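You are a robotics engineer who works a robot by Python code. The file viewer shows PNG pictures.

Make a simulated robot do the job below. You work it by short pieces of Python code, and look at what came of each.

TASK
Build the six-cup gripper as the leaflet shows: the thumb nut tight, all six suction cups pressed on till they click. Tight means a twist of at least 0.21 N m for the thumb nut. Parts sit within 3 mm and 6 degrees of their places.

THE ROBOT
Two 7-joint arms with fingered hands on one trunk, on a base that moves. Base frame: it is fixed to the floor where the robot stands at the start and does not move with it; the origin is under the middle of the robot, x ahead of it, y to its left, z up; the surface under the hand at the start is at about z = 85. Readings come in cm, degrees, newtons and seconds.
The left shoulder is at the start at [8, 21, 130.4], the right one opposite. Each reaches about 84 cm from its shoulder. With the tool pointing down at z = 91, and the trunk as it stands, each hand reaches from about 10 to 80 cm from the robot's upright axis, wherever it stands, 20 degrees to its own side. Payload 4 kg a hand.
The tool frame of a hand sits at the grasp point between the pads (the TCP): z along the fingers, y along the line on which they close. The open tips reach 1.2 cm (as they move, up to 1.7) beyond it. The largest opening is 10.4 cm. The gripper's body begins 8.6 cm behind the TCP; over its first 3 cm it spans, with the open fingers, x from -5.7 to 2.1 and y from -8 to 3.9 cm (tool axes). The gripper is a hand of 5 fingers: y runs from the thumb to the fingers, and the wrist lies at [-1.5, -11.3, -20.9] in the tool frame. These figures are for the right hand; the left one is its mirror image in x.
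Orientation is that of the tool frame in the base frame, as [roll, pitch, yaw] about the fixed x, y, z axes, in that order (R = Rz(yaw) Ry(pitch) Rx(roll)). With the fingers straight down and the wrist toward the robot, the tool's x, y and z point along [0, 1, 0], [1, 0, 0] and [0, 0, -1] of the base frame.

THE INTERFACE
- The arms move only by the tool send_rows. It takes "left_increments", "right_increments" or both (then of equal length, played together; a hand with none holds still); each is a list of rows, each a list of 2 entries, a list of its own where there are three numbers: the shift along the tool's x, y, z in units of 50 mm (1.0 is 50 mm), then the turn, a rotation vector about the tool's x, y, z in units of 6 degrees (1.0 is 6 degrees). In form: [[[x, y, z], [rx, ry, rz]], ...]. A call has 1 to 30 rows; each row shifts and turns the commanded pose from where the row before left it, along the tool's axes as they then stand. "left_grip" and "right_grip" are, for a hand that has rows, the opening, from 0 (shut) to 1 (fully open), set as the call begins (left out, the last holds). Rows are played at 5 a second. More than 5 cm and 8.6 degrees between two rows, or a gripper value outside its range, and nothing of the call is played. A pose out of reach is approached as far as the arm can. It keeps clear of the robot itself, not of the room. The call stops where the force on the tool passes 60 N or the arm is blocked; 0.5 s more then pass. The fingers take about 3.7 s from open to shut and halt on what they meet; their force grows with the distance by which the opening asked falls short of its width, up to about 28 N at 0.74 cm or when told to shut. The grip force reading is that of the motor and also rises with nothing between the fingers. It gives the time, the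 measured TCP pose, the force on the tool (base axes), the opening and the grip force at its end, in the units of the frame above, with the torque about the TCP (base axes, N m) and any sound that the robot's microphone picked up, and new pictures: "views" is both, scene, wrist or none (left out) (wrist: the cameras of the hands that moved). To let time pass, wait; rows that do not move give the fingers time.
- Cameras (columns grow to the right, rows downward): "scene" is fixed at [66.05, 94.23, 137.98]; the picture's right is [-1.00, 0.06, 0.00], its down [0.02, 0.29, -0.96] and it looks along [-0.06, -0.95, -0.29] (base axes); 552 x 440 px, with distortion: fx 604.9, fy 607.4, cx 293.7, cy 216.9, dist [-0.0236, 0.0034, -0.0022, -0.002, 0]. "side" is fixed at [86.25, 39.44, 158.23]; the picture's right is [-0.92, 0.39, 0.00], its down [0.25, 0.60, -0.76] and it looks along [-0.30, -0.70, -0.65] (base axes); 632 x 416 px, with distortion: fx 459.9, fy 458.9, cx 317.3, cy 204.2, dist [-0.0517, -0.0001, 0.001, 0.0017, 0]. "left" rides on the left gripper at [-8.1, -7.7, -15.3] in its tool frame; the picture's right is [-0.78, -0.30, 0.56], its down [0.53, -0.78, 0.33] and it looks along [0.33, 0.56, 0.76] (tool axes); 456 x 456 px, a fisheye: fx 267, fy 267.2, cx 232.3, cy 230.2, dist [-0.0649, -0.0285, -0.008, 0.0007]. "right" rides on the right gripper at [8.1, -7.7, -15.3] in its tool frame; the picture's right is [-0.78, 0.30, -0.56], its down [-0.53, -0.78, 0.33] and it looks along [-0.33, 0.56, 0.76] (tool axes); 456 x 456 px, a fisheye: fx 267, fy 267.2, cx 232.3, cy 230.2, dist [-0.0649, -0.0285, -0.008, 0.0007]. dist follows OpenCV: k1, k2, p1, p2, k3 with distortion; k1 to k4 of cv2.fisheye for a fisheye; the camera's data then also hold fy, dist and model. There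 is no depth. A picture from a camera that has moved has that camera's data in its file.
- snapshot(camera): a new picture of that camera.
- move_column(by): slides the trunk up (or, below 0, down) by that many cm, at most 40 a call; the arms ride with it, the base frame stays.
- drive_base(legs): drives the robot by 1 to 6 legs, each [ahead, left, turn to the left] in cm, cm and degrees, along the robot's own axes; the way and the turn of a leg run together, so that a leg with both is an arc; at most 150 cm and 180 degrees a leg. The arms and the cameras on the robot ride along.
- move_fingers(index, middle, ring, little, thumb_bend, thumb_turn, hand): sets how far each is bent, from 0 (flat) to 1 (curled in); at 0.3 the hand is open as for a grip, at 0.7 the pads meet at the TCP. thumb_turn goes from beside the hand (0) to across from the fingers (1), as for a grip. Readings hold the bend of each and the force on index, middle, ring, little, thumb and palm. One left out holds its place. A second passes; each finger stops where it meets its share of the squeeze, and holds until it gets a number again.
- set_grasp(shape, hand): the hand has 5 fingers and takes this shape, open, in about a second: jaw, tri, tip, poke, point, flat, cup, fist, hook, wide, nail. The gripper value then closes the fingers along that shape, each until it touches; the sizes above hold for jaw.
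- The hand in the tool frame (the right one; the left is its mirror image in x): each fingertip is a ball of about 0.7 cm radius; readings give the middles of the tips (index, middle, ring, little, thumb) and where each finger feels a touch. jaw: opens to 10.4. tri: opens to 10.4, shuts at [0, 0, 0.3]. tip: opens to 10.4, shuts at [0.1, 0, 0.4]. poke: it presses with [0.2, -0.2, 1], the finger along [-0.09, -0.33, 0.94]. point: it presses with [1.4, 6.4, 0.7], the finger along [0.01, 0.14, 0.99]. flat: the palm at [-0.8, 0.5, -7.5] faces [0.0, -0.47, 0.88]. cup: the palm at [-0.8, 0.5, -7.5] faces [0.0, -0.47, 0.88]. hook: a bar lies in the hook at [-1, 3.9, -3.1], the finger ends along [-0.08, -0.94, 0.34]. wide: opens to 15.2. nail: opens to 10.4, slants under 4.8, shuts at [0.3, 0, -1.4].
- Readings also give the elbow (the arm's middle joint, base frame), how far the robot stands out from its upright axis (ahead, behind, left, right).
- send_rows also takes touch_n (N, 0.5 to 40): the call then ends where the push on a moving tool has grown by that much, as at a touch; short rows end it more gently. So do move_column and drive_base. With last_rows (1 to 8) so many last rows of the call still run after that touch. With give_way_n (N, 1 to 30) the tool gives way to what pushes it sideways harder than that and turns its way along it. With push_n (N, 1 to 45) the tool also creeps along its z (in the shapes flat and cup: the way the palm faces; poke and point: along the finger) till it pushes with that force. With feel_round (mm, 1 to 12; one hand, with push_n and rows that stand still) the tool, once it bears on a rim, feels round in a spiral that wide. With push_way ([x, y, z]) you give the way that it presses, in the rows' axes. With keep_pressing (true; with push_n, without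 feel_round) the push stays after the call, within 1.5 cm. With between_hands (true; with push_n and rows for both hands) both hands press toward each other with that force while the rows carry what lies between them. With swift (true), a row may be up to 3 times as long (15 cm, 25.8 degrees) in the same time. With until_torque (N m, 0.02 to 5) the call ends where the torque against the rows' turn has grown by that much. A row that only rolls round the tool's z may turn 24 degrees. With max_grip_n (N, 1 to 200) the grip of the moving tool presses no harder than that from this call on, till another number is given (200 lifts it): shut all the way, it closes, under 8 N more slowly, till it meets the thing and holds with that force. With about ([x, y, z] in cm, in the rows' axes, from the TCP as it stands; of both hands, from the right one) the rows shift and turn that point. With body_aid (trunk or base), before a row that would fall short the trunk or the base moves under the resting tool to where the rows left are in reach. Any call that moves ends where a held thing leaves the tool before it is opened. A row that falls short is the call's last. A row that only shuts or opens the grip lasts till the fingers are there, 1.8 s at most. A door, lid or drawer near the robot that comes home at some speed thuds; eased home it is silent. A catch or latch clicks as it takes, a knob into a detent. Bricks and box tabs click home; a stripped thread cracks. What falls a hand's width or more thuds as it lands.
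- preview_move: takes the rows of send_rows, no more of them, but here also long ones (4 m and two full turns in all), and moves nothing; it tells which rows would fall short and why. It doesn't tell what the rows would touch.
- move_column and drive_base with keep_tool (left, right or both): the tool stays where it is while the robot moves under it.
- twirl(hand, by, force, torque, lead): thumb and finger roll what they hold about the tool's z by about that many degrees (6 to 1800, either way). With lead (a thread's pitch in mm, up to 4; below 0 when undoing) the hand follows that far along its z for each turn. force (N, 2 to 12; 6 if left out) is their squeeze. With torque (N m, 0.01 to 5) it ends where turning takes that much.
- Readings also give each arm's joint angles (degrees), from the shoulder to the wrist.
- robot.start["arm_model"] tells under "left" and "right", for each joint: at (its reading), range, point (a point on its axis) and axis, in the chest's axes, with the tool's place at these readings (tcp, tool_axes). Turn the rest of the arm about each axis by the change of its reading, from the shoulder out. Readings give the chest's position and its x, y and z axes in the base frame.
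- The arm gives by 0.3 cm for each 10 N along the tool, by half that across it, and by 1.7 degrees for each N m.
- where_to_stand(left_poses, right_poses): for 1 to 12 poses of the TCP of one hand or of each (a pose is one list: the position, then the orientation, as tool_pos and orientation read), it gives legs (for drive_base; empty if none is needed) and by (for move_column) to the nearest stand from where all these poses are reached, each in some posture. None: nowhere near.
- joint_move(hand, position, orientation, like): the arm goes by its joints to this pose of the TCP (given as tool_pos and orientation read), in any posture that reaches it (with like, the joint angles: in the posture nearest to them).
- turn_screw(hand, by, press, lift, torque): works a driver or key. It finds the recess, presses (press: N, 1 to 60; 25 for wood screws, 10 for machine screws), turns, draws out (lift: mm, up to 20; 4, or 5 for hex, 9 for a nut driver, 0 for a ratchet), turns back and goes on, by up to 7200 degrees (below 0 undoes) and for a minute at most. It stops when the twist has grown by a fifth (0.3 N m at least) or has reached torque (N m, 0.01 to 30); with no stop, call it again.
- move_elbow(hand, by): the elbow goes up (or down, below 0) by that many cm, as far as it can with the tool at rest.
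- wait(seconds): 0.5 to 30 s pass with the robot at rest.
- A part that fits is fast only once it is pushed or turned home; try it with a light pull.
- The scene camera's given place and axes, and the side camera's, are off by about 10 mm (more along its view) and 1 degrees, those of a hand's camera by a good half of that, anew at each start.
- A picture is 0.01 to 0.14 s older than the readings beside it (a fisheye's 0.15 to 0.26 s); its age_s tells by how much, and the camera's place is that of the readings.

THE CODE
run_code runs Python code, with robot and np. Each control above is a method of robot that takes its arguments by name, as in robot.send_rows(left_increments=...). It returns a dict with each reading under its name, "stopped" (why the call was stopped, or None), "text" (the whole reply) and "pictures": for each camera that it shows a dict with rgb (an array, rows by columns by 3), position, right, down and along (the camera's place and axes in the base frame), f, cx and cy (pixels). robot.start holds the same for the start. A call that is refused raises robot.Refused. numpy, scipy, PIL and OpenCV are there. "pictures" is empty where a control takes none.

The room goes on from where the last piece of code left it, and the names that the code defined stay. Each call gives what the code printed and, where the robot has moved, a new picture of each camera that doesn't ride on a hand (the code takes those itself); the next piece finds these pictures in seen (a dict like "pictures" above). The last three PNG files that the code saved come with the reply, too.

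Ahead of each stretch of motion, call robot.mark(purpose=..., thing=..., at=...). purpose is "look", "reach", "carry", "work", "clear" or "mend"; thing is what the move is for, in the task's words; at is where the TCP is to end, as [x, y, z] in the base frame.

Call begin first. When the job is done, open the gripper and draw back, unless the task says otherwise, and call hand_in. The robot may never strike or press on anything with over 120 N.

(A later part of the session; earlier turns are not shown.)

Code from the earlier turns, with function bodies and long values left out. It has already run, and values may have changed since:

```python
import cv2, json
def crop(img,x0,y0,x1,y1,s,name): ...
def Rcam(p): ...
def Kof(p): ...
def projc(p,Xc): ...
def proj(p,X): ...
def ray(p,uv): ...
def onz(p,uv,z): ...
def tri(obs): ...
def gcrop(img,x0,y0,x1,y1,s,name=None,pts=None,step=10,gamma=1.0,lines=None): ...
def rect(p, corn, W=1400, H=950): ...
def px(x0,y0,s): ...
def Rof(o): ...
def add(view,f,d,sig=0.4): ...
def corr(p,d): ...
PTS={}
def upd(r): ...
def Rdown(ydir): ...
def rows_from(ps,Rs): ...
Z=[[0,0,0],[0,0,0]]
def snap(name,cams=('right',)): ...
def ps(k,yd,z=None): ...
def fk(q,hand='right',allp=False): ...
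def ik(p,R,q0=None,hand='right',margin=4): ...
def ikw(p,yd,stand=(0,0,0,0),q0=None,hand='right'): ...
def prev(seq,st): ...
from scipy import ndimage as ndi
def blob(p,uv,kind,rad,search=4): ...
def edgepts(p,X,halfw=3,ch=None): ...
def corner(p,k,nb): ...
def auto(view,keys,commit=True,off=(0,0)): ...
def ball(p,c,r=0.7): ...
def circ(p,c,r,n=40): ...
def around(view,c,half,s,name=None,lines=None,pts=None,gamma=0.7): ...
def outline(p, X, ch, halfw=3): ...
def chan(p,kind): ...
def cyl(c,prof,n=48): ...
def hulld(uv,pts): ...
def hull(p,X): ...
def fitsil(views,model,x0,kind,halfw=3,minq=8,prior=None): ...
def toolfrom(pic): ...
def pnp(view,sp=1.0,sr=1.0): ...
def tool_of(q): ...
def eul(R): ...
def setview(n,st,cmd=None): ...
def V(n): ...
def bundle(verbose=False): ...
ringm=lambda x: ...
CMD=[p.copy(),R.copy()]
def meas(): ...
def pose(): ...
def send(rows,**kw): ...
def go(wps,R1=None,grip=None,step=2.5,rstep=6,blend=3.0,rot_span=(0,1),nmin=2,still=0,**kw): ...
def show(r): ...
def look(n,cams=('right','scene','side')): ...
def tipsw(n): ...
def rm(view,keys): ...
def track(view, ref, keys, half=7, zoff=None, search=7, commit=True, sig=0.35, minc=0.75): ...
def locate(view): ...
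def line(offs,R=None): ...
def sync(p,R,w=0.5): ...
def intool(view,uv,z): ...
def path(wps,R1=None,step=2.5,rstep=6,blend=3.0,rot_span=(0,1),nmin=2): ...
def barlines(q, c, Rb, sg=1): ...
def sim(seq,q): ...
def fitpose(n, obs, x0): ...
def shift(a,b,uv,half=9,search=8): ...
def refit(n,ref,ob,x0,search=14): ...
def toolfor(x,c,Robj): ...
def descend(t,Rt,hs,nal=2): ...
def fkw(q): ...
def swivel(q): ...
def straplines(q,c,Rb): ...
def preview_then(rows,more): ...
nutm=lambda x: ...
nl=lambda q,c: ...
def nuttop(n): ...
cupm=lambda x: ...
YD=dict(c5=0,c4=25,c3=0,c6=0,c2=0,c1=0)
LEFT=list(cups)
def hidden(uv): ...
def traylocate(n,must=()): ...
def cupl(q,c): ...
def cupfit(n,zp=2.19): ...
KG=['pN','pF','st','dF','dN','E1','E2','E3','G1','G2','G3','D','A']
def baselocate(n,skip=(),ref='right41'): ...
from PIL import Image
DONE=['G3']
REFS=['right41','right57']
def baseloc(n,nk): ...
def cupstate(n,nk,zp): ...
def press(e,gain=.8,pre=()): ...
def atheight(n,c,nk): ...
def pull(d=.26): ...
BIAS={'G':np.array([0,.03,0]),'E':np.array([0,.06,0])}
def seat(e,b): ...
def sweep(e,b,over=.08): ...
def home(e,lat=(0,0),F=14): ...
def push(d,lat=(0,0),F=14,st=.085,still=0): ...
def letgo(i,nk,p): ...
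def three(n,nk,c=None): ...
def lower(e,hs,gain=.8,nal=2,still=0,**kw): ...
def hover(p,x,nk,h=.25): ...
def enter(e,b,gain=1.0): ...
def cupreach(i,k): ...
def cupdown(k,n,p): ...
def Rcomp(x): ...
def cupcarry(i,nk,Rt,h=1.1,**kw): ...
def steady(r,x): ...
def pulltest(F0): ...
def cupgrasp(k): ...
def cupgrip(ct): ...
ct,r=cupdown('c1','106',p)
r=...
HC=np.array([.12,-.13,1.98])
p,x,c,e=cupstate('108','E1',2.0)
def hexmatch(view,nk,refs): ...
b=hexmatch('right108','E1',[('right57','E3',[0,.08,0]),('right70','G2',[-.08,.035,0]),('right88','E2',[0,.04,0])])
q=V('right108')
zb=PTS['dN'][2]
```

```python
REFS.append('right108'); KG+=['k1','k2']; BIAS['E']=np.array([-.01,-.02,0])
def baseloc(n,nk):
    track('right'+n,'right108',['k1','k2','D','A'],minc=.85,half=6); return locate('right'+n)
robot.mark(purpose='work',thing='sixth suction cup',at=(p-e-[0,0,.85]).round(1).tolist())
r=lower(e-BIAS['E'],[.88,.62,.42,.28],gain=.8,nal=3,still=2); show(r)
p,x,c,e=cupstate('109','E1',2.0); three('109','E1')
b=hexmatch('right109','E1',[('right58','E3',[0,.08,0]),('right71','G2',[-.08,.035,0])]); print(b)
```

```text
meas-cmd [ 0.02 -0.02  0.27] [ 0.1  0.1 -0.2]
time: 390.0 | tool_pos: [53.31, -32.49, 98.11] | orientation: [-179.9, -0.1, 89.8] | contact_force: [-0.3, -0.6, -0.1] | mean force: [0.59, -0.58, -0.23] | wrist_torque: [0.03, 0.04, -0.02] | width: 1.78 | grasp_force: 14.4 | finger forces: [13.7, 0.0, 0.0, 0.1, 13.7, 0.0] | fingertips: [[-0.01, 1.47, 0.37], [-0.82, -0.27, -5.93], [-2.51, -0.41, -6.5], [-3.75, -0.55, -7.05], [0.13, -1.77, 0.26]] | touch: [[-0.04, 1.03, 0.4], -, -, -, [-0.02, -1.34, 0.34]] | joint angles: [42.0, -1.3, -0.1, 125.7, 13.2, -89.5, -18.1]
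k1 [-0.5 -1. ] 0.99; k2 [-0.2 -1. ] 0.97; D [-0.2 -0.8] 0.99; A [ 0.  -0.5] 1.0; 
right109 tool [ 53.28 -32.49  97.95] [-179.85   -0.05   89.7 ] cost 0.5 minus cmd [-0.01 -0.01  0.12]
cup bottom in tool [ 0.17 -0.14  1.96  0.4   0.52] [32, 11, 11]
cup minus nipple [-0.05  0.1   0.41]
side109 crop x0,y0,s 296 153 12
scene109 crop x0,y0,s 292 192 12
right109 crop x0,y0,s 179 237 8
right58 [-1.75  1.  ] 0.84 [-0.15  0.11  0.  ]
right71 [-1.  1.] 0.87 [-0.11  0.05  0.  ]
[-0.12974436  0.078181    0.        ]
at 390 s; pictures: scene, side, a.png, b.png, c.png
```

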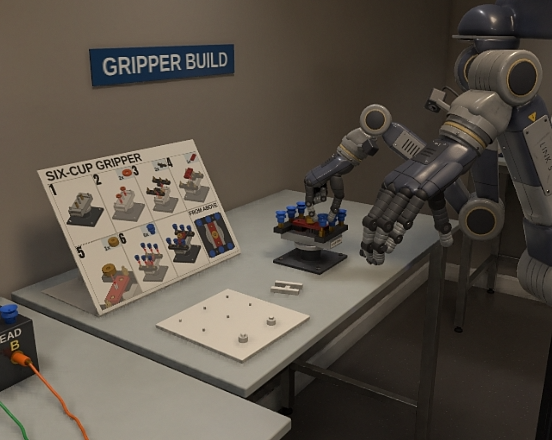

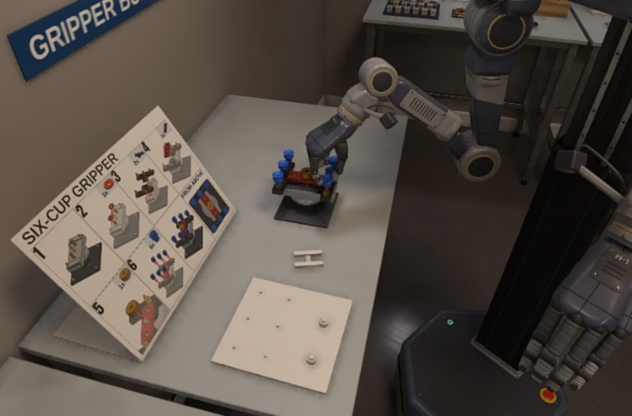

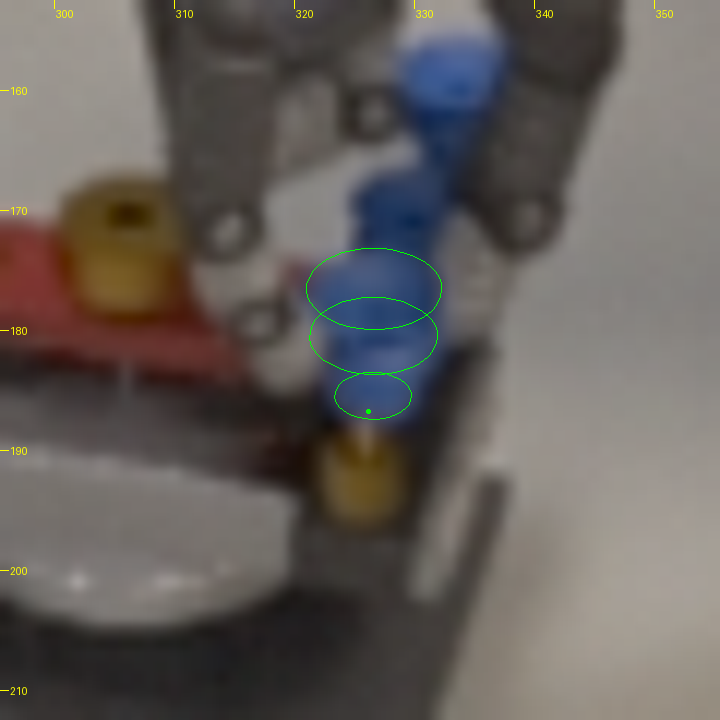

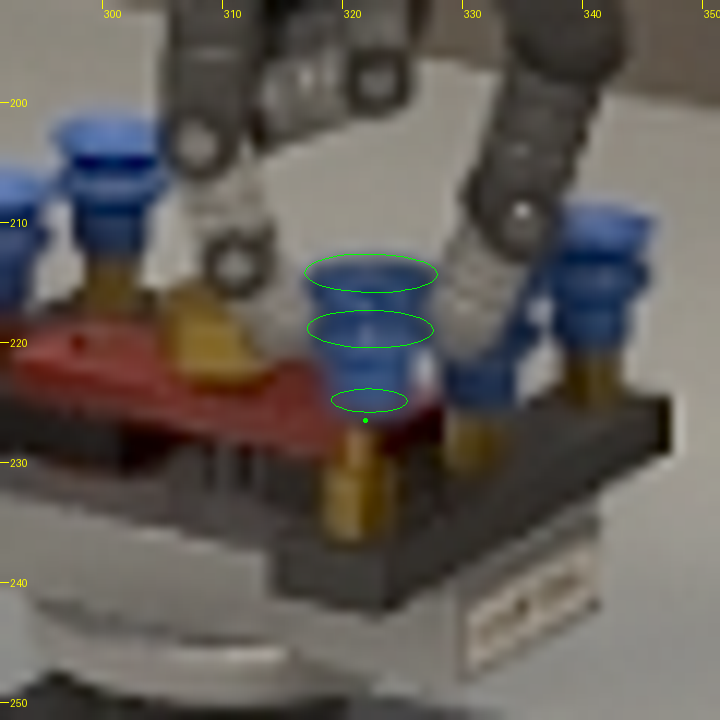

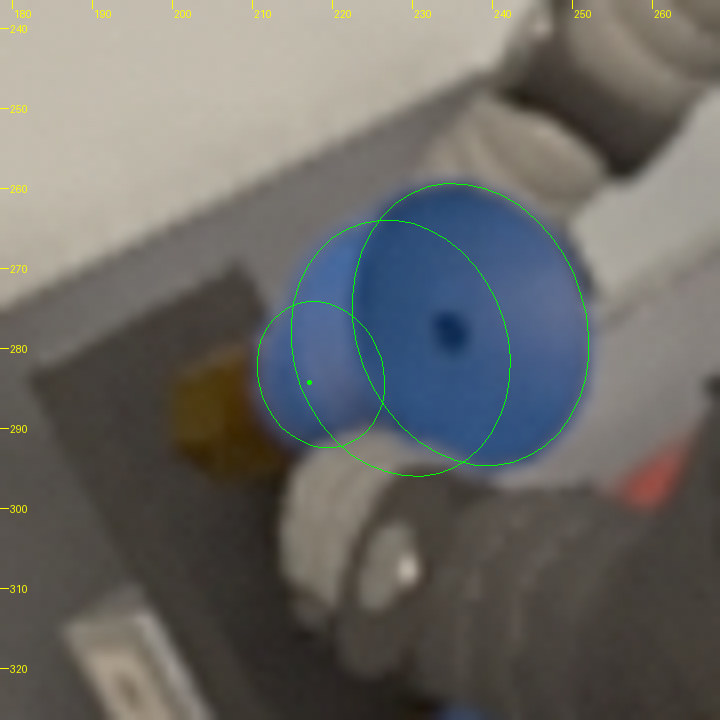

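```python
BIAS['E']=np.array([.01,.01,0])
r=enter(e,BIAS['E'],gain=.9)
p,x,c,e=cupstate('110','E1',1.98); three('110','E1')
```

```text
time: 392.6 | tool_pos: [53.25, -32.65, 97.66] | orientation: [-179.8, -0.2, 89.8] | contact_force: [-0.4, 0.0, 0.2] | wrist_torque: [-0.02, 0.0, 0.0] | width: 1.78 | grasp_force: 14.9 | finger forces: [13.9, 0.0, 0.0, 0.0, 14.0, 0.0] | fingertips: [[-0.01, 1.47, 0.37], [-0.82, -0.27, -5.93], [-2.51, -0.41, -6.5], [-3.75, -0.55, -7.05], [0.13, -1.77, 0.26]] | touch: [[-0.03, 1.01, 0.41], -, -, -, [-0.03, -1.34, 0.29]] | joint angles: [42.2, -1.8, 0.2, 124.9, 13.5, -88.5, -18.8] | stopped in row 10 (right hand): the force on the tool changed by as much as was asked; the commanded pose now lies on the row's line, as far along as the tool got
k1 [0.2 0.2] 0.99; k2 [0.5 0.2] 0.97; D [0. 0.] 0.99; A [ 0.2 -0.2] 1.0; 
right110 tool [ 53.25 -32.62  97.51] [-179.81   -0.12   89.72] cost 0.5 minus cmd [ 0.    0.03 -0.15]
cup bottom in tool [ 0.16 -0.07  1.98 -0.68  0.78] [32, 12, 11]
cup minus nipple [-0.01 -0.04 -0.05]
side110 crop x0,y0,s 296 153 12
scene110 crop x0,y0,s 292 192 12
right110 crop x0,y0,s 181 235 8
at 393 s; pictures: scene, side, a.png, b.png, c.png
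```

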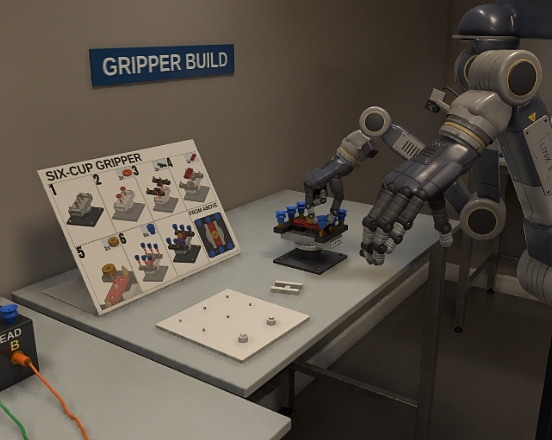

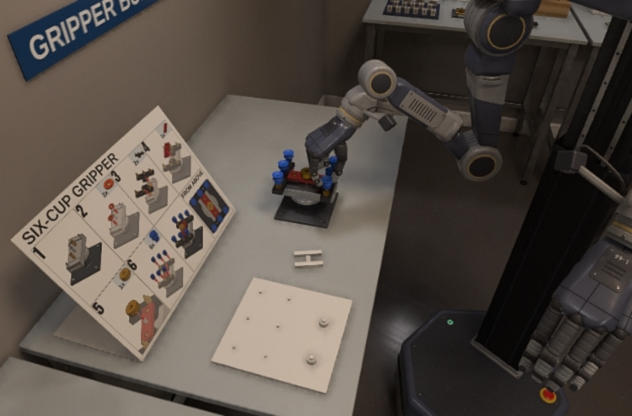

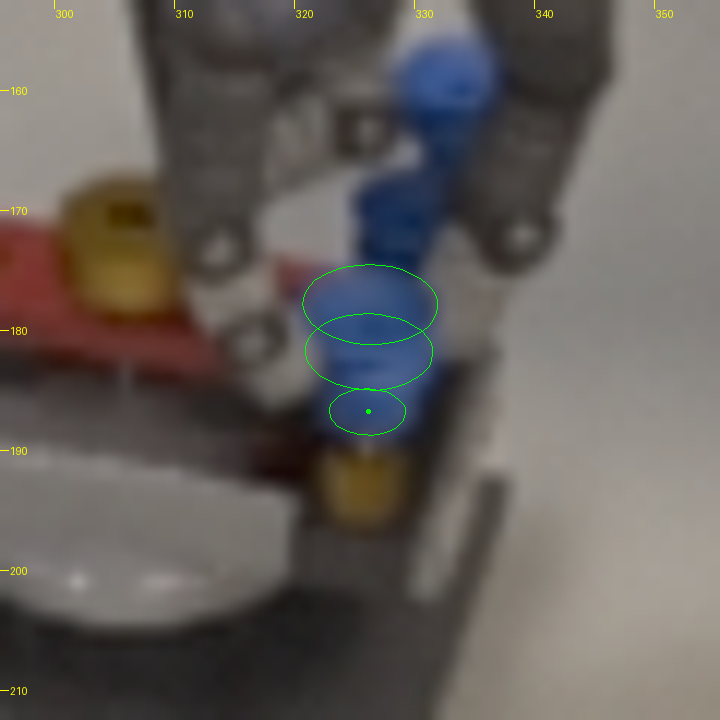

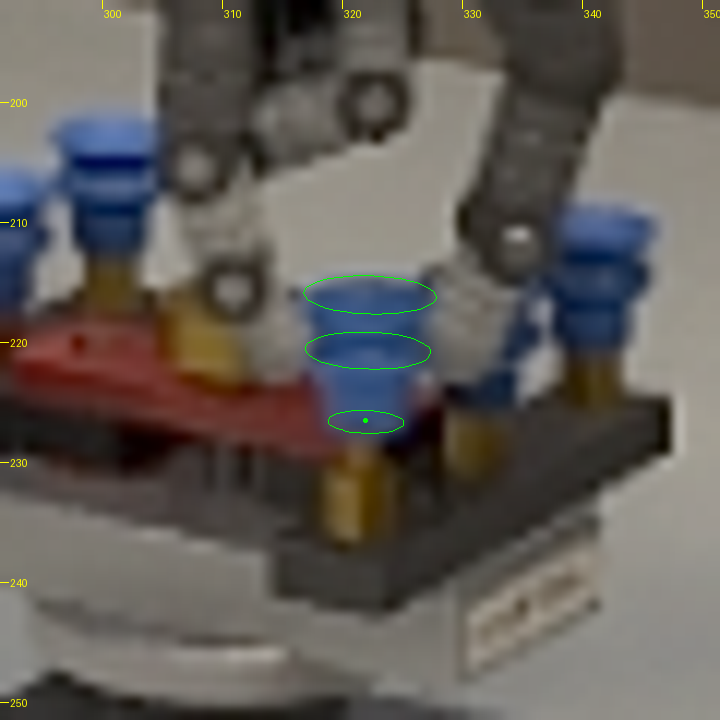

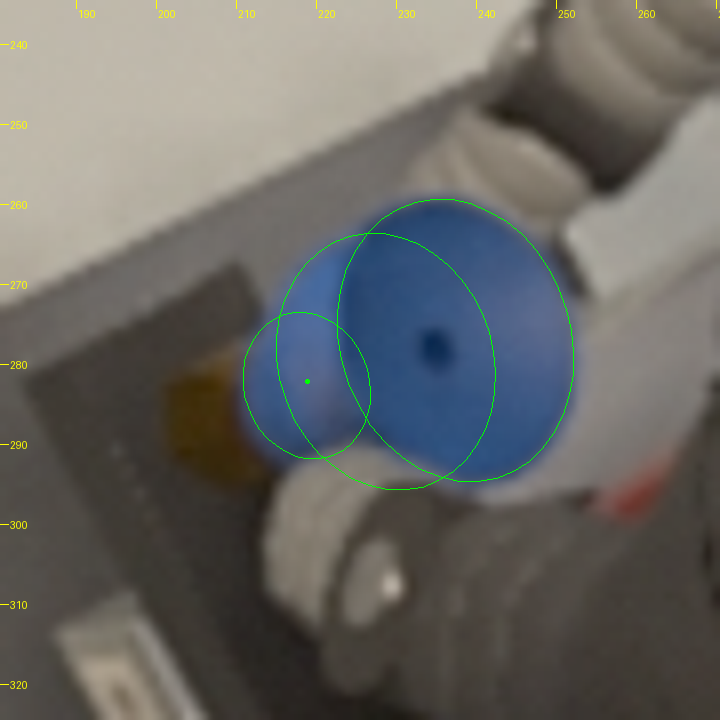

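```python
r=sweep(np.array([-.075,.035,0]),np.zeros(3),over=.06)
p,x,c,e=cupstate('111','E1',1.98); three('111','E1')
```

```text
time: 394.2 | tool_pos: [53.3, -32.65, 96.83] | orientation: [-179.9, -0.1, 89.8] | contact_force: [-0.2, -0.4, 0.8] | mean force: [-0.49, -0.24, 0.37] | wrist_torque: [0.03, 0.02, 0.01] | width: 1.79 | grasp_force: 14.5 | finger forces: [14.1, 0.0, 0.0, 0.0, 14.1, 0.1] | fingertips: [[-0.01, 1.47, 0.37], [-0.82, -0.27, -5.93], [-2.51, -0.41, -6.5], [-3.75, -0.55, -7.05], [-0.03, -1.8, 0.35]] | touch: [[0.0, 0.97, 0.4], -, -, -, [-0.02, -1.3, 0.32]] | joint angles: [42.1, -2.8, 0.2, 124.1, 13.4, -86.6, -19.1]
k1 [-0.8  1. ] 0.99; k2 [-1.  1.] 0.89; D [ 0.  -0.2] 0.99; A [0. 0.] 1.0; 
right111 tool [ 53.41 -32.7   96.79] [-179.84   -0.05   89.79] cost 2.3 minus cmd [ 0.11 -0.05 -0.04]
cup bottom in tool [ 0.19 -0.16  1.94  0.83  0.8 ] [32, 11, 11]
cup minus nipple [ 0.06 -0.08 -0.73]
side111 crop x0,y0,s 296 153 12
scene111 crop x0,y0,s 292 192 12
right111 crop x0,y0,s 185 234 8
at 394 s; pictures: scene, side, a.png, b.png, c.png
```

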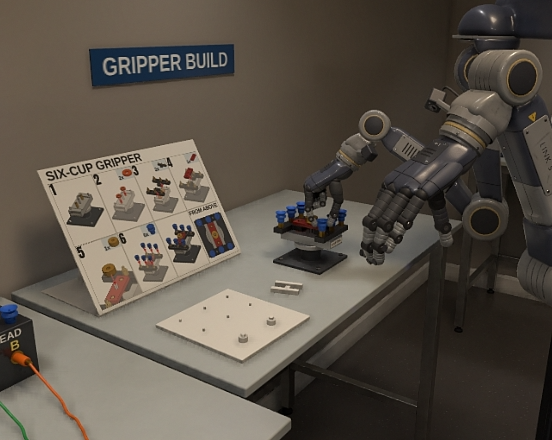

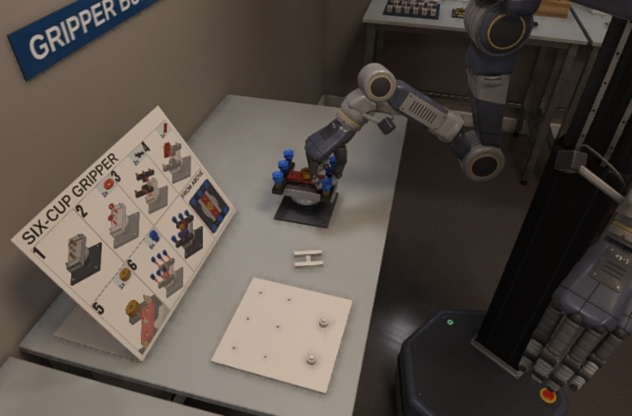

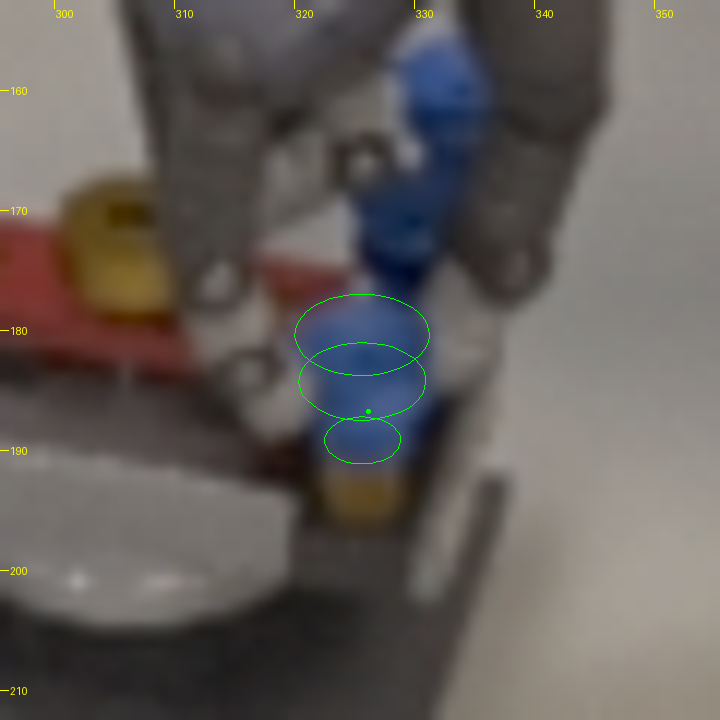

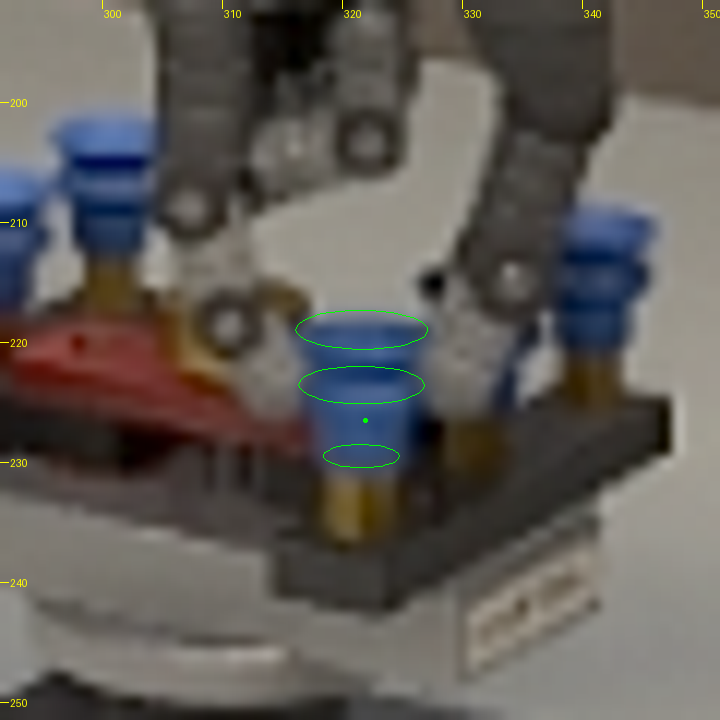

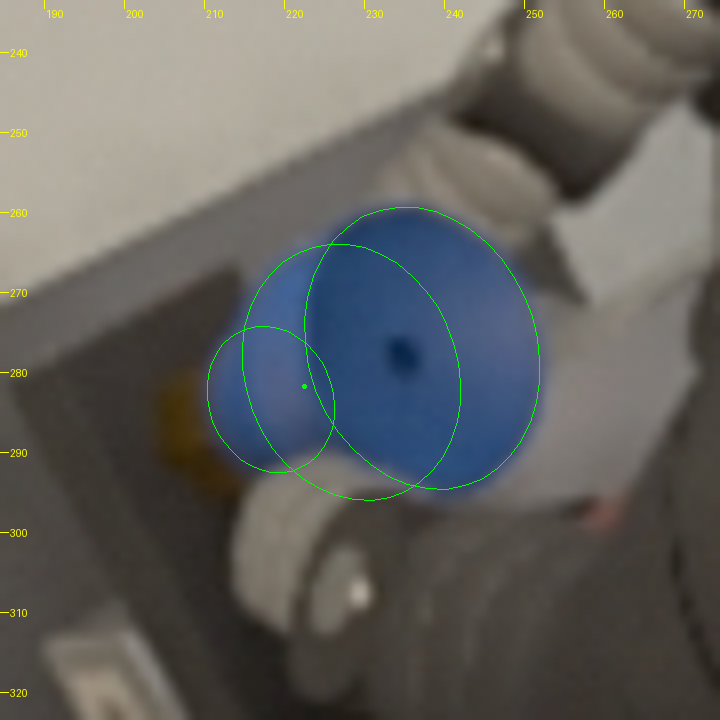

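```python
r=send(line([[0,0,-.03],[0,0,-.06],[0,0,-.09]])+[Z],max_grip_n=20); show(r)
p,x,c,e=cupstate('112','E1',1.95); three('112','E1')
if steady(r,x):
    r=push(.45)
    p,x,c,e=cupstate('113','E1',1.93); three('113','E1')
    if steady(r,x) and 'snap' not in r['text']:
        F=r['right_contact_force']
        r=push(.6,(0,-.03 if x[0]<.2 else 0),F=max(4,14.5-F[2]),st=.075)
        p,x,c,e=cupstate('114','E1',1.9); three('114','E1')
```

```text
meas-cmd [-0.03  0.03  0.04] [-0.2 -0.2 -0.1]
time: 395.1 | tool_pos: [53.27, -32.62, 96.78] | orientation: [179.9, 0.1, 89.7] | contact_force: [-0.9, -0.4, 5.3] | wrist_torque: [-0.03, 0.02, 0.0] | width: 1.69 | grasp_force: 20.4 | finger forces: [19.4, 0.0, 0.1, 0.1, 20.3, 0.0] | fingertips: [[0.08, 1.46, 0.49], [-0.82, -0.27, -5.93], [-2.51, -0.41, -6.5], [-3.75, -0.55, -7.05], [0.05, -1.68, 0.25]] | touch: [[0.0, 1.06, 0.33], -, -, -, [0.01, -1.33, 0.26]] | joint angles: [42.0, -3.0, 0.2, 124.1, 13.4, -86.2, -19.1]
k1 [-1.5  1.5] 0.98; k2 [-1.5  1.5] 0.89; D [-0.2  0.2] 0.98; A [0.  0.2] 1.0; 
right112 tool [ 53.37 -32.66  96.73] [179.97   0.1   89.76] cost 2.8 minus cmd [ 0.07 -0.01 -0.01]
cup bottom in tool [ 0.16 -0.13  1.91  1.33  0.86] [32, 11, 11]
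cup minus nipple [ 0.06 -0.09 -0.76]
side112 crop x0,y0,s 296 153 12
scene112 crop x0,y0,s 292 192 12
right112 crop x0,y0,s 186 234 8
meas-cmd [0.05 0.08 0.27] [-0.3 -0.3 -0.1]
time: 396.3 | tool_pos: [53.35, -32.57, 96.56] | orientation: [179.8, 0.2, 89.7] | contact_force: [-2.5, -1.5, 9.3] | wrist_torque: [0.01, -0.04, 0.0] | width: 1.7 | grasp_force: 20.0 | finger forces: [18.6, 0.1, 0.0, 0.0, 21.4, 0.1] | fingertips: [[0.03, 1.36, 0.4], [-0.82, -0.27, -5.93], [-2.51, -0.41, -6.5], [-3.75, -0.55, -7.05], [-0.05, -1.76, 0.25]] | touch: [[-0.01, 1.13, 0.39], -, -, -, [0.04, -1.2, 0.2]] | joint angles: [42.0, -3.3, 0.2, 123.8, 13.3, -85.5, -19.2] | heard: snap
k1 [-2.  0.] 0.98; k2 [-2.2  0.5] 0.88; D [-0.5  0.2] 0.98; A [-0.2  0.8] 1.0; 
right113 tool [ 53.39 -32.68  96.62] [179.83   0.12  89.71] cost 3.4 minus cmd [ 0.09 -0.03  0.33]
cup bottom in tool [ 0.14 -0.15  1.87  1.38  0.73] [32, 11, 10]
cup minus nipple [ 0.06 -0.12 -0.83]
side113 crop x0,y0,s 296 153 12
scene113 crop x0,y0,s 292 192 12
right113 crop x0,y0,s 187 234 8
at 396 s; pictures: scene, side, a.png, b.png, c.png
```

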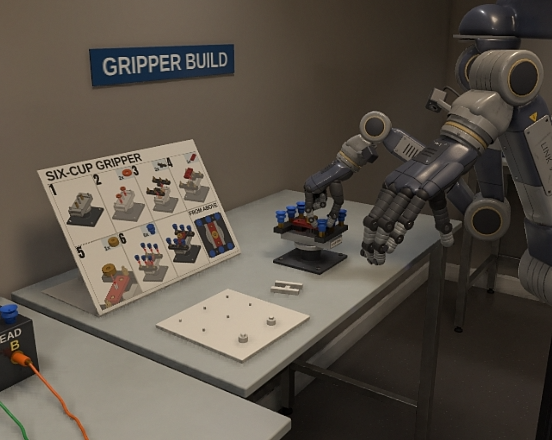

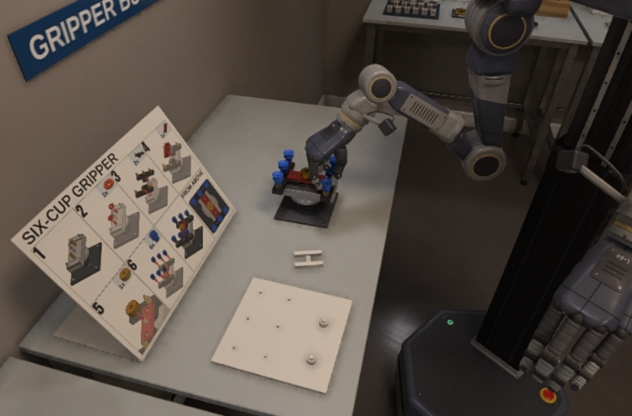

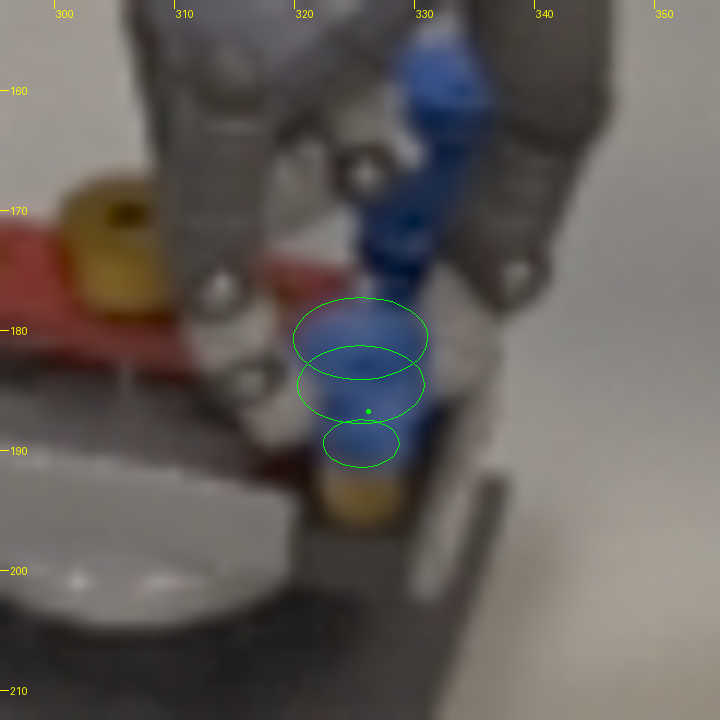

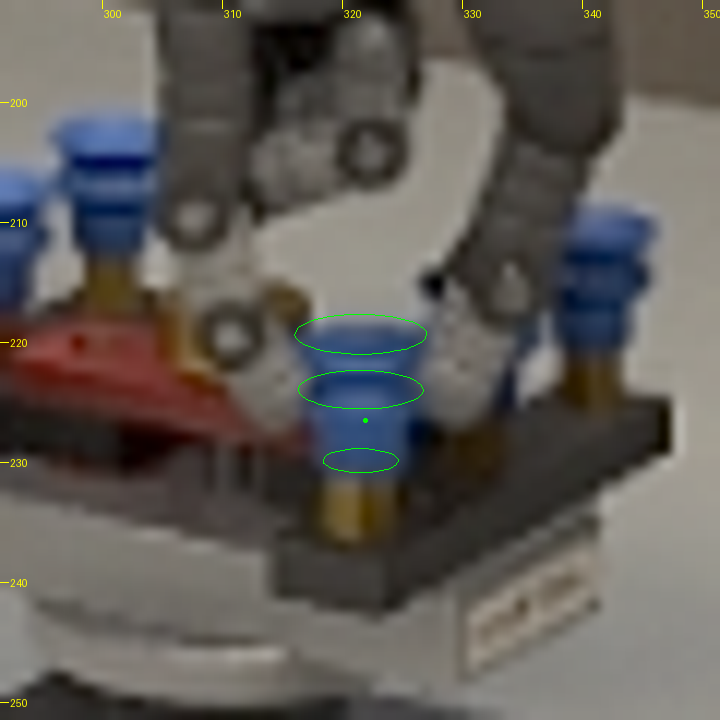

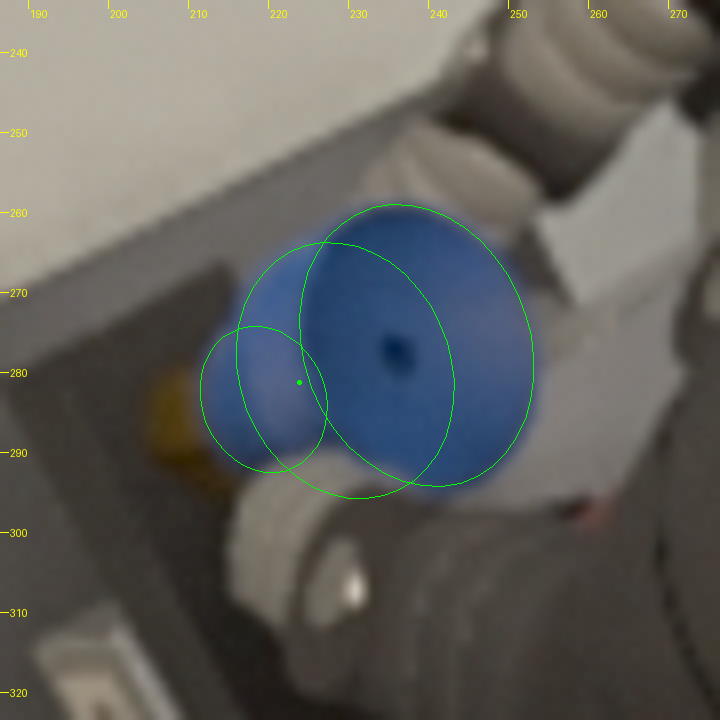

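```python
r,ok=pulltest(8.5)
p,x,c,e=cupstate('115','E1',1.9); three('115','E1')
print(ok)
```

```text
meas-cmd [ 0.22  0.05 -0.09] [-0.1  0.   0.1]
time: 397.4 | tool_pos: [53.52, -32.6, 96.67] | orientation: [-179.9, 0.0, 89.9] | contact_force: [-3.6, -0.2, 1.4] | wrist_torque: [0.03, 0.0, 0.03] | width: 1.75 | grasp_force: 13.9 | finger forces: [12.9, 0.0, 0.0, 0.0, 15.1, 0.0] | fingertips: [[0.03, 1.36, 0.4], [-0.82, -0.27, -5.93], [-2.51, -0.41, -6.5], [-3.75, -0.55, -7.05], [0.01, -1.9, 0.38]] | touch: [[0.1, 0.88, 0.4], -, -, -, [0.02, -1.48, 0.2]] | joint angles: [41.9, -2.6, 0.3, 123.7, 13.4, -86.4, -19.1]
time: 399.4 | tool_pos: [53.49, -32.62, 96.71] | orientation: [180.0, -0.1, 89.9] | contact_force: [-1.1, -0.3, -2.3] | wrist_torque: [0.02, -0.06, 0.04] | width: 1.73 | grasp_force: 14.5 | finger forces: [12.1, 0.0, 0.1, 0.0, 12.9, 0.0] | fingertips: [[0.16, 1.48, 0.41], [-0.82, -0.27, -5.93], [-2.51, -0.41, -6.5], [-3.75, -0.55, -7.05], [0.01, -1.9, 0.38]] | touch: [[0.1, 0.99, 0.37], -, -, -, [-0.01, -1.34, 0.34]] | joint angles: [42.0, -2.8, 0.4, 124.0, 13.5, -86.4, -19.2] | stopped in row 7 (right hand): the force on the tool changed by as much as was asked; the commanded pose now lies on the row's line, as far along as the tool got
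k1 [-0.5 -1. ] 0.98; k2 [-0.8 -0.8] 0.89; D [-0.2 -0.8] 0.99; A [ 0.  -0.2] 1.0; 
right115 tool [ 53.42 -32.73  96.68] [-179.96   -0.01   89.76] cost 0.9 minus cmd [-0.07 -0.11 -0.03]
cup bottom in tool [ 0.23 -0.2   1.92 -0.54  1.24] [31, 11, 10]
cup minus nipple [ 0.04 -0.08 -0.83]
side115 crop x0,y0,s 296 153 12
scene115 crop x0,y0,s 292 192 12
right115 crop x0,y0,s 186 234 8
True
at 399 s; pictures: scene, side, a.png, b.png, c.png
```

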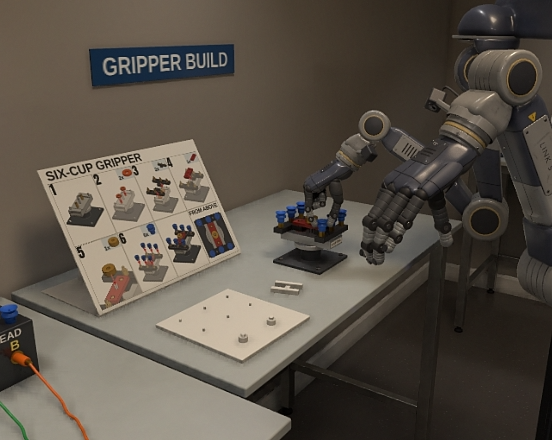

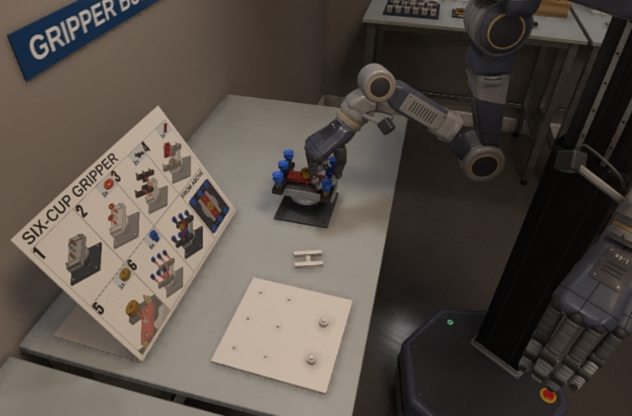

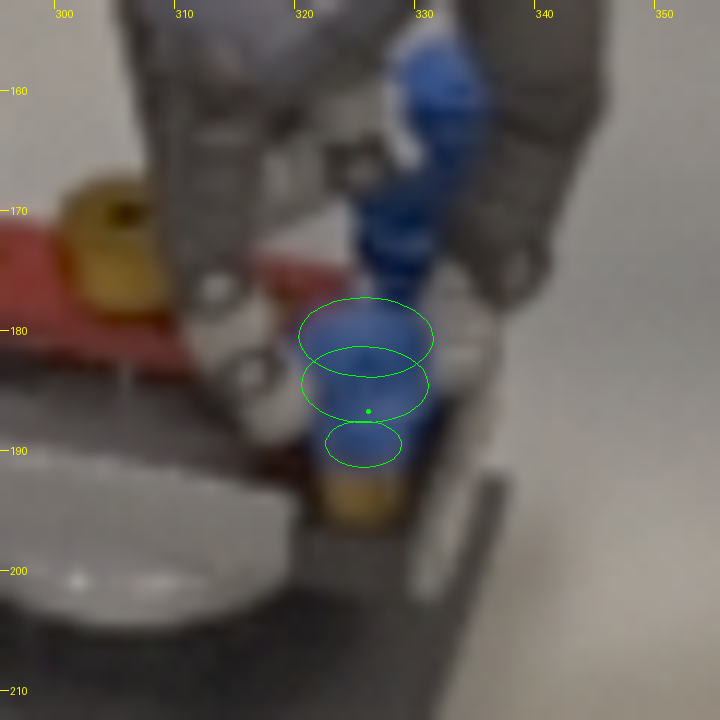

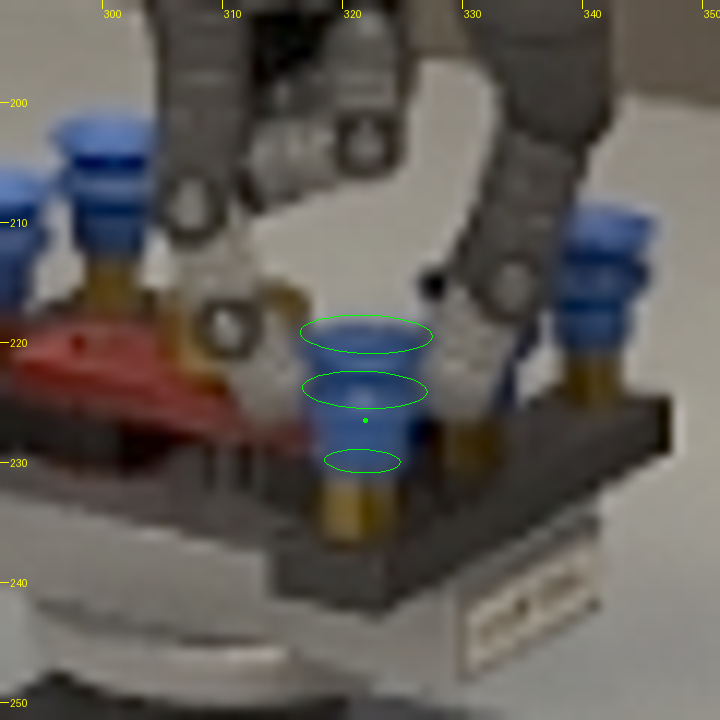

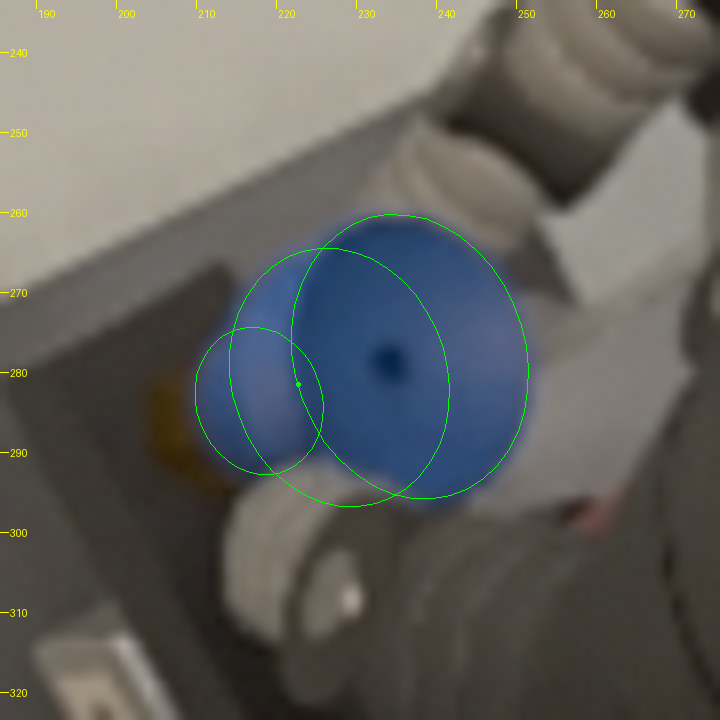

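```python
CMD[0]=p+[0,0,.07]
tE=np.array([51.,-46.,111.])
robot.mark(purpose='clear',thing='sixth suction cup',at=tE.tolist())
r=send([Z],right_grip=.37); show(r); DONE.append('E1'); CMD[1]=meas()[1]
p0,_=pose(); wps=[p0+[0,0,7.5],tE]
pv=robot.preview_move(right_increments=path(wps,Rdown(0),2.2,6,[3.5],(0,1),2)); print(pv['text'])
if 'pop' not in r['text'] and r['right_width']>3 and pv['text'].startswith('every row'):
    r=go(wps,Rdown(0),grip=1.0,step=2.2,blend=[3.5],still=1); show(r)
    look('116')
    around('side116',PTS['st']+[0,0,-2],50,9,'a.png'); around('scene116',PTS['st']+[0,0,-2],50,9,'b.png'); around('right116',PTS['st'],90,5,'c.png')
```

```text
meas-cmd [-0.11 -0.03  0.04] [0.  0.1 0. ]
time: 400.9 | tool_pos: [53.31, -32.76, 96.79] | orientation: [-179.9, -0.1, 89.9] | contact_force: [-0.5, 1.1, -0.4] | mean force: [-0.23, 0.09, -0.48] | wrist_torque: [-0.01, 0.03, 0.02] | width: 3.84 | grasp_force: 0.0 | finger forces: [0.0, 0.0, 0.0, 0.0, 0.1, 0.0] | fingertips: [[0.05, 2.49, 0.41], [-0.91, -0.4, -4.67], [-2.48, -0.63, -5.69], [-3.71, -0.82, -6.26], [-0.03, -2.77, 0.22]] | joint angles: [42.1, -2.8, 0.5, 124.0, 13.6, -86.5, -19.3]
every row is in reach
right fingertips at the last pose, as now bent (base frame): [[53.6, -45.9, 110.6], [50.6, -46.8, 115.7], [50.4, -48.4, 116.7], [50.2, -49.6, 117.3], [48.2, -45.9, 110.7]]
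meas-cmd [-0.14  0.18  0.11] [ 0.1  0.1 -0.1]
time: 404.9 | tool_pos: [50.86, -45.82, 111.11] | orientation: [-179.9, -0.1, 89.9] | contact_force: [0.1, 0.1, 0.5] | wrist_torque: [-0.01, -0.02, 0.02] | width: 9.44 | grasp_force: 0.0 | finger forces: [0.0, 0.0, 0.1, 0.0, 0.0, 0.0] | fingertips: [[0.0, 5.43, 0.32], [-0.91, -0.4, -4.67], [-2.51, -0.74, -5.53], [-3.64, -0.81, -6.23], [-0.02, -5.91, 0.19]] | joint angles: [90.4, 36.4, -22.6, 118.4, 45.4, -115.1, -15.2]
side116 crop x0,y0,s 257 129 9
scene116 crop x0,y0,s 261 177 9
right116 crop x0,y0,s 41 156 5
at 405 s; pictures: scene, side, a.png, b.png, c.png
```

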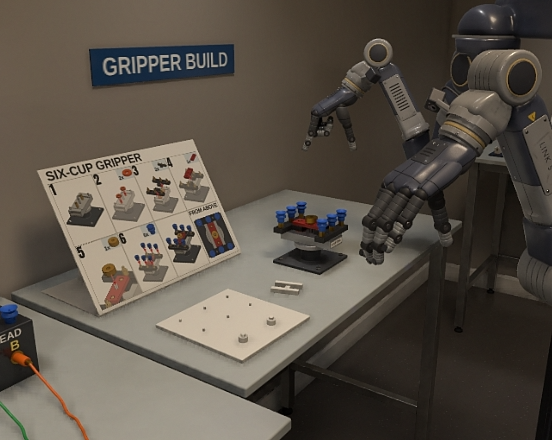

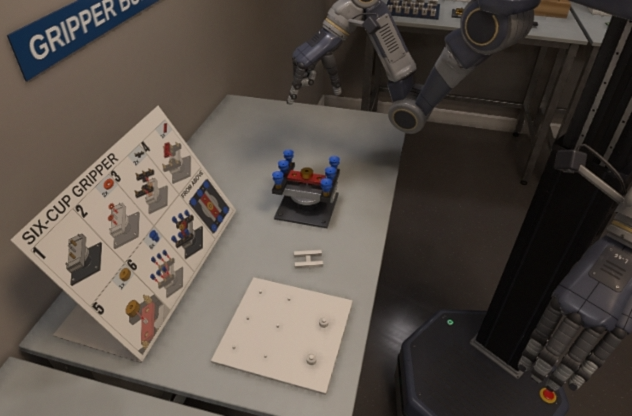

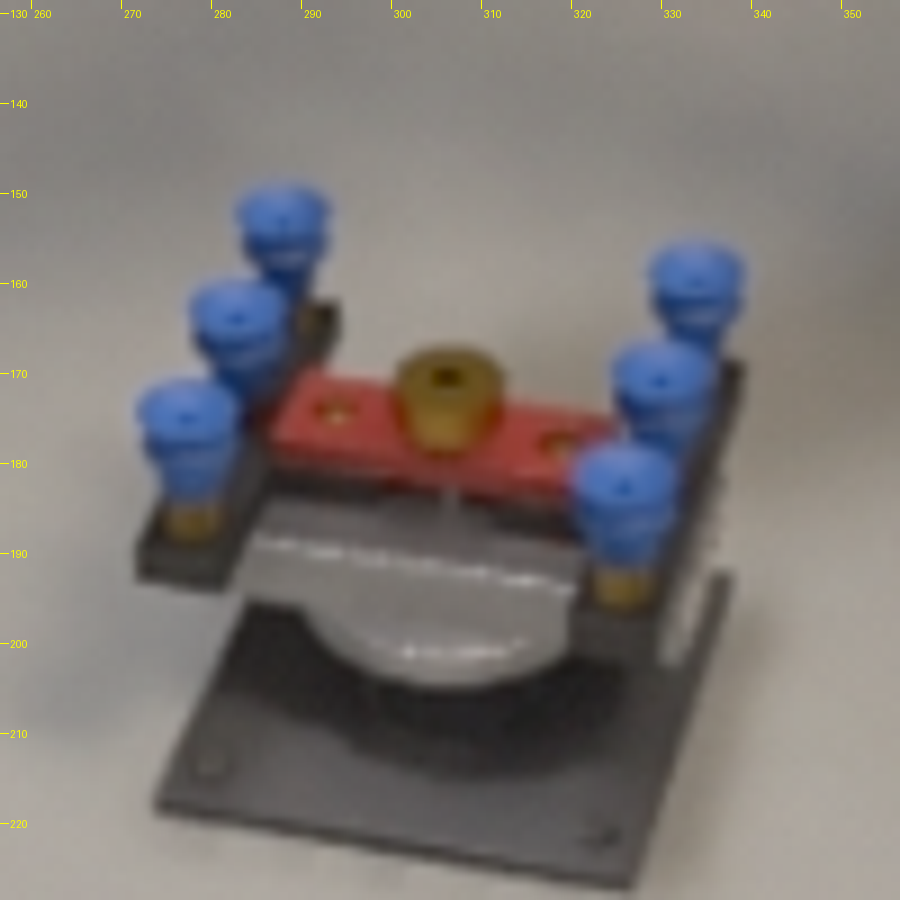

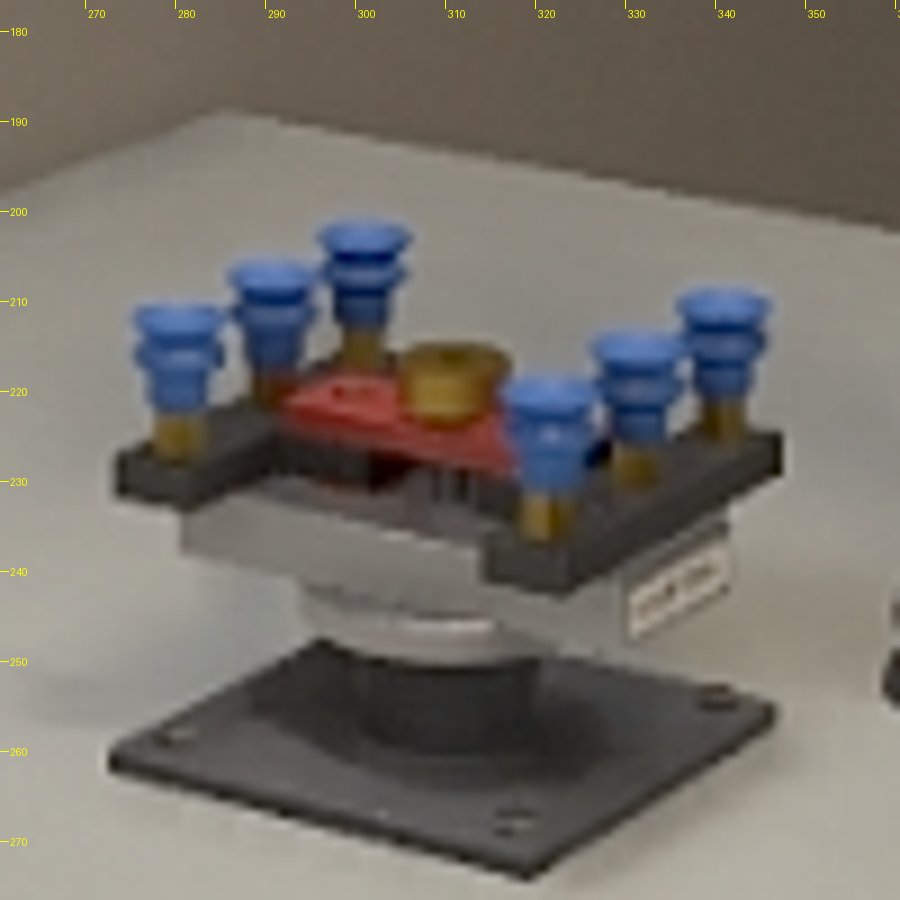

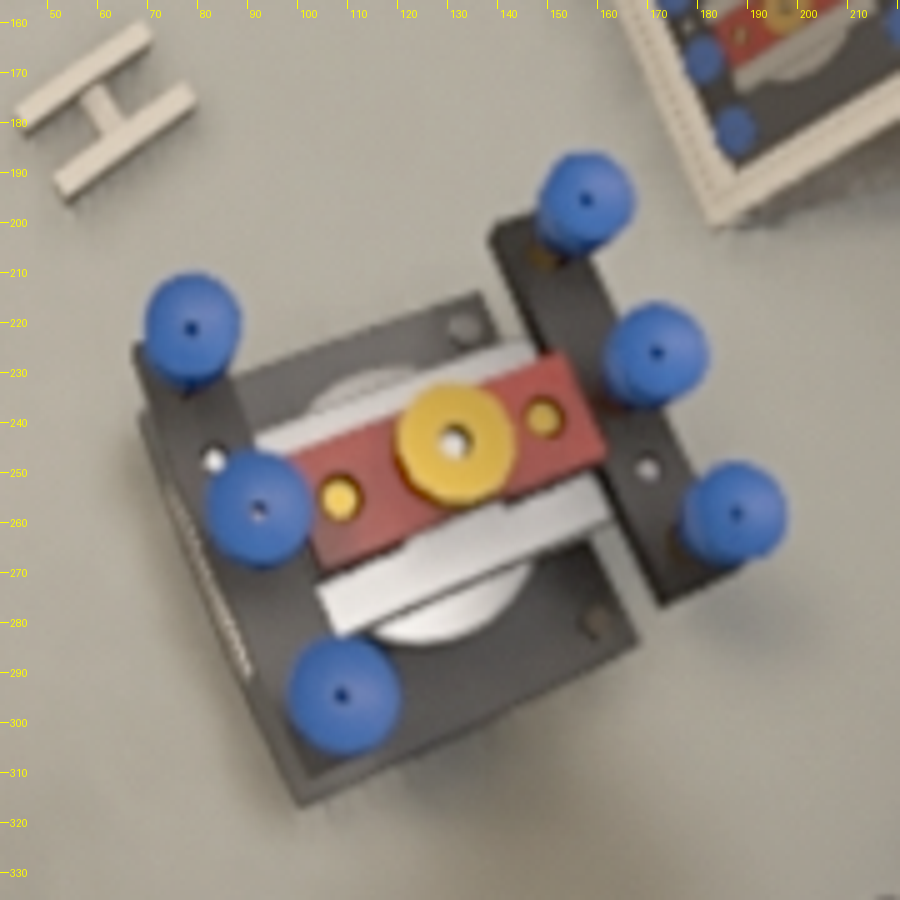

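```python
imgs={c:np.mean([np.asarray(robot.snapshot(camera=c)['pictures'][c]['rgb']).astype(float) for _ in range(4)],0) for c in('scene','side')}
q=V('scene116'); A=imgs['scene']; Bl=A[...,2]-A[...,0]
for k in ['G1','G2','G3','E1','E2','E3']:
    uv=proj(q,PTS[k]+[0,0,-.82+2.45])[0]; vs=np.arange(-6,2,.05)
    pr=np.mean([ndi.map_coordinates(Bl,[uv[1]+vs,uv[0]+du+0*vs],order=1) for du in(-1,0,1)],0)
    th=(pr[0]+pr[-20:].mean())/2; print(k,'top edge, px from the seated model',vs[np.argmax(pr>th)].round(2))
def ortho(view,c,z,half=2.2,N=400):
    v=V(view); g=np.linspace(-half,half,N); X,Y=np.meshgrid(g,g)
    m=proj(v,np.c_[c[0]-Y.ravel(),c[1]-X.ravel(),np.full(N*N,z)]).reshape(N,N,2).astype(np.float32)
    return cv2.remap(np.asarray(v['rgb']),m[...,0],m[...,1],cv2.INTER_CUBIC)
Image.fromarray(np.hstack([ortho(v,PTS['st'],95.75) for v in('right41','right52','right116')])).save('a.png')
Image.fromarray(np.hstack([np.asarray(V('scene0')['rgb']),imgs['scene'].astype(np.uint8)])).save('b.png')
Image.fromarray(np.hstack([np.asarray(V('side0')['rgb']),imgs['side'].astype(np.uint8)])).save('c.png')
```

```text
G1 top edge, px from the seated model -0.7
G2 top edge, px from the seated model -1.05
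G3 top edge, px from the seated model -0.95
E1 top edge, px from the seated model -1.2
E2 top edge, px from the seated model -1.1
E3 top edge, px from the seated model -1.1
at 409 s; pictures: a.png, b.png, c.png
```

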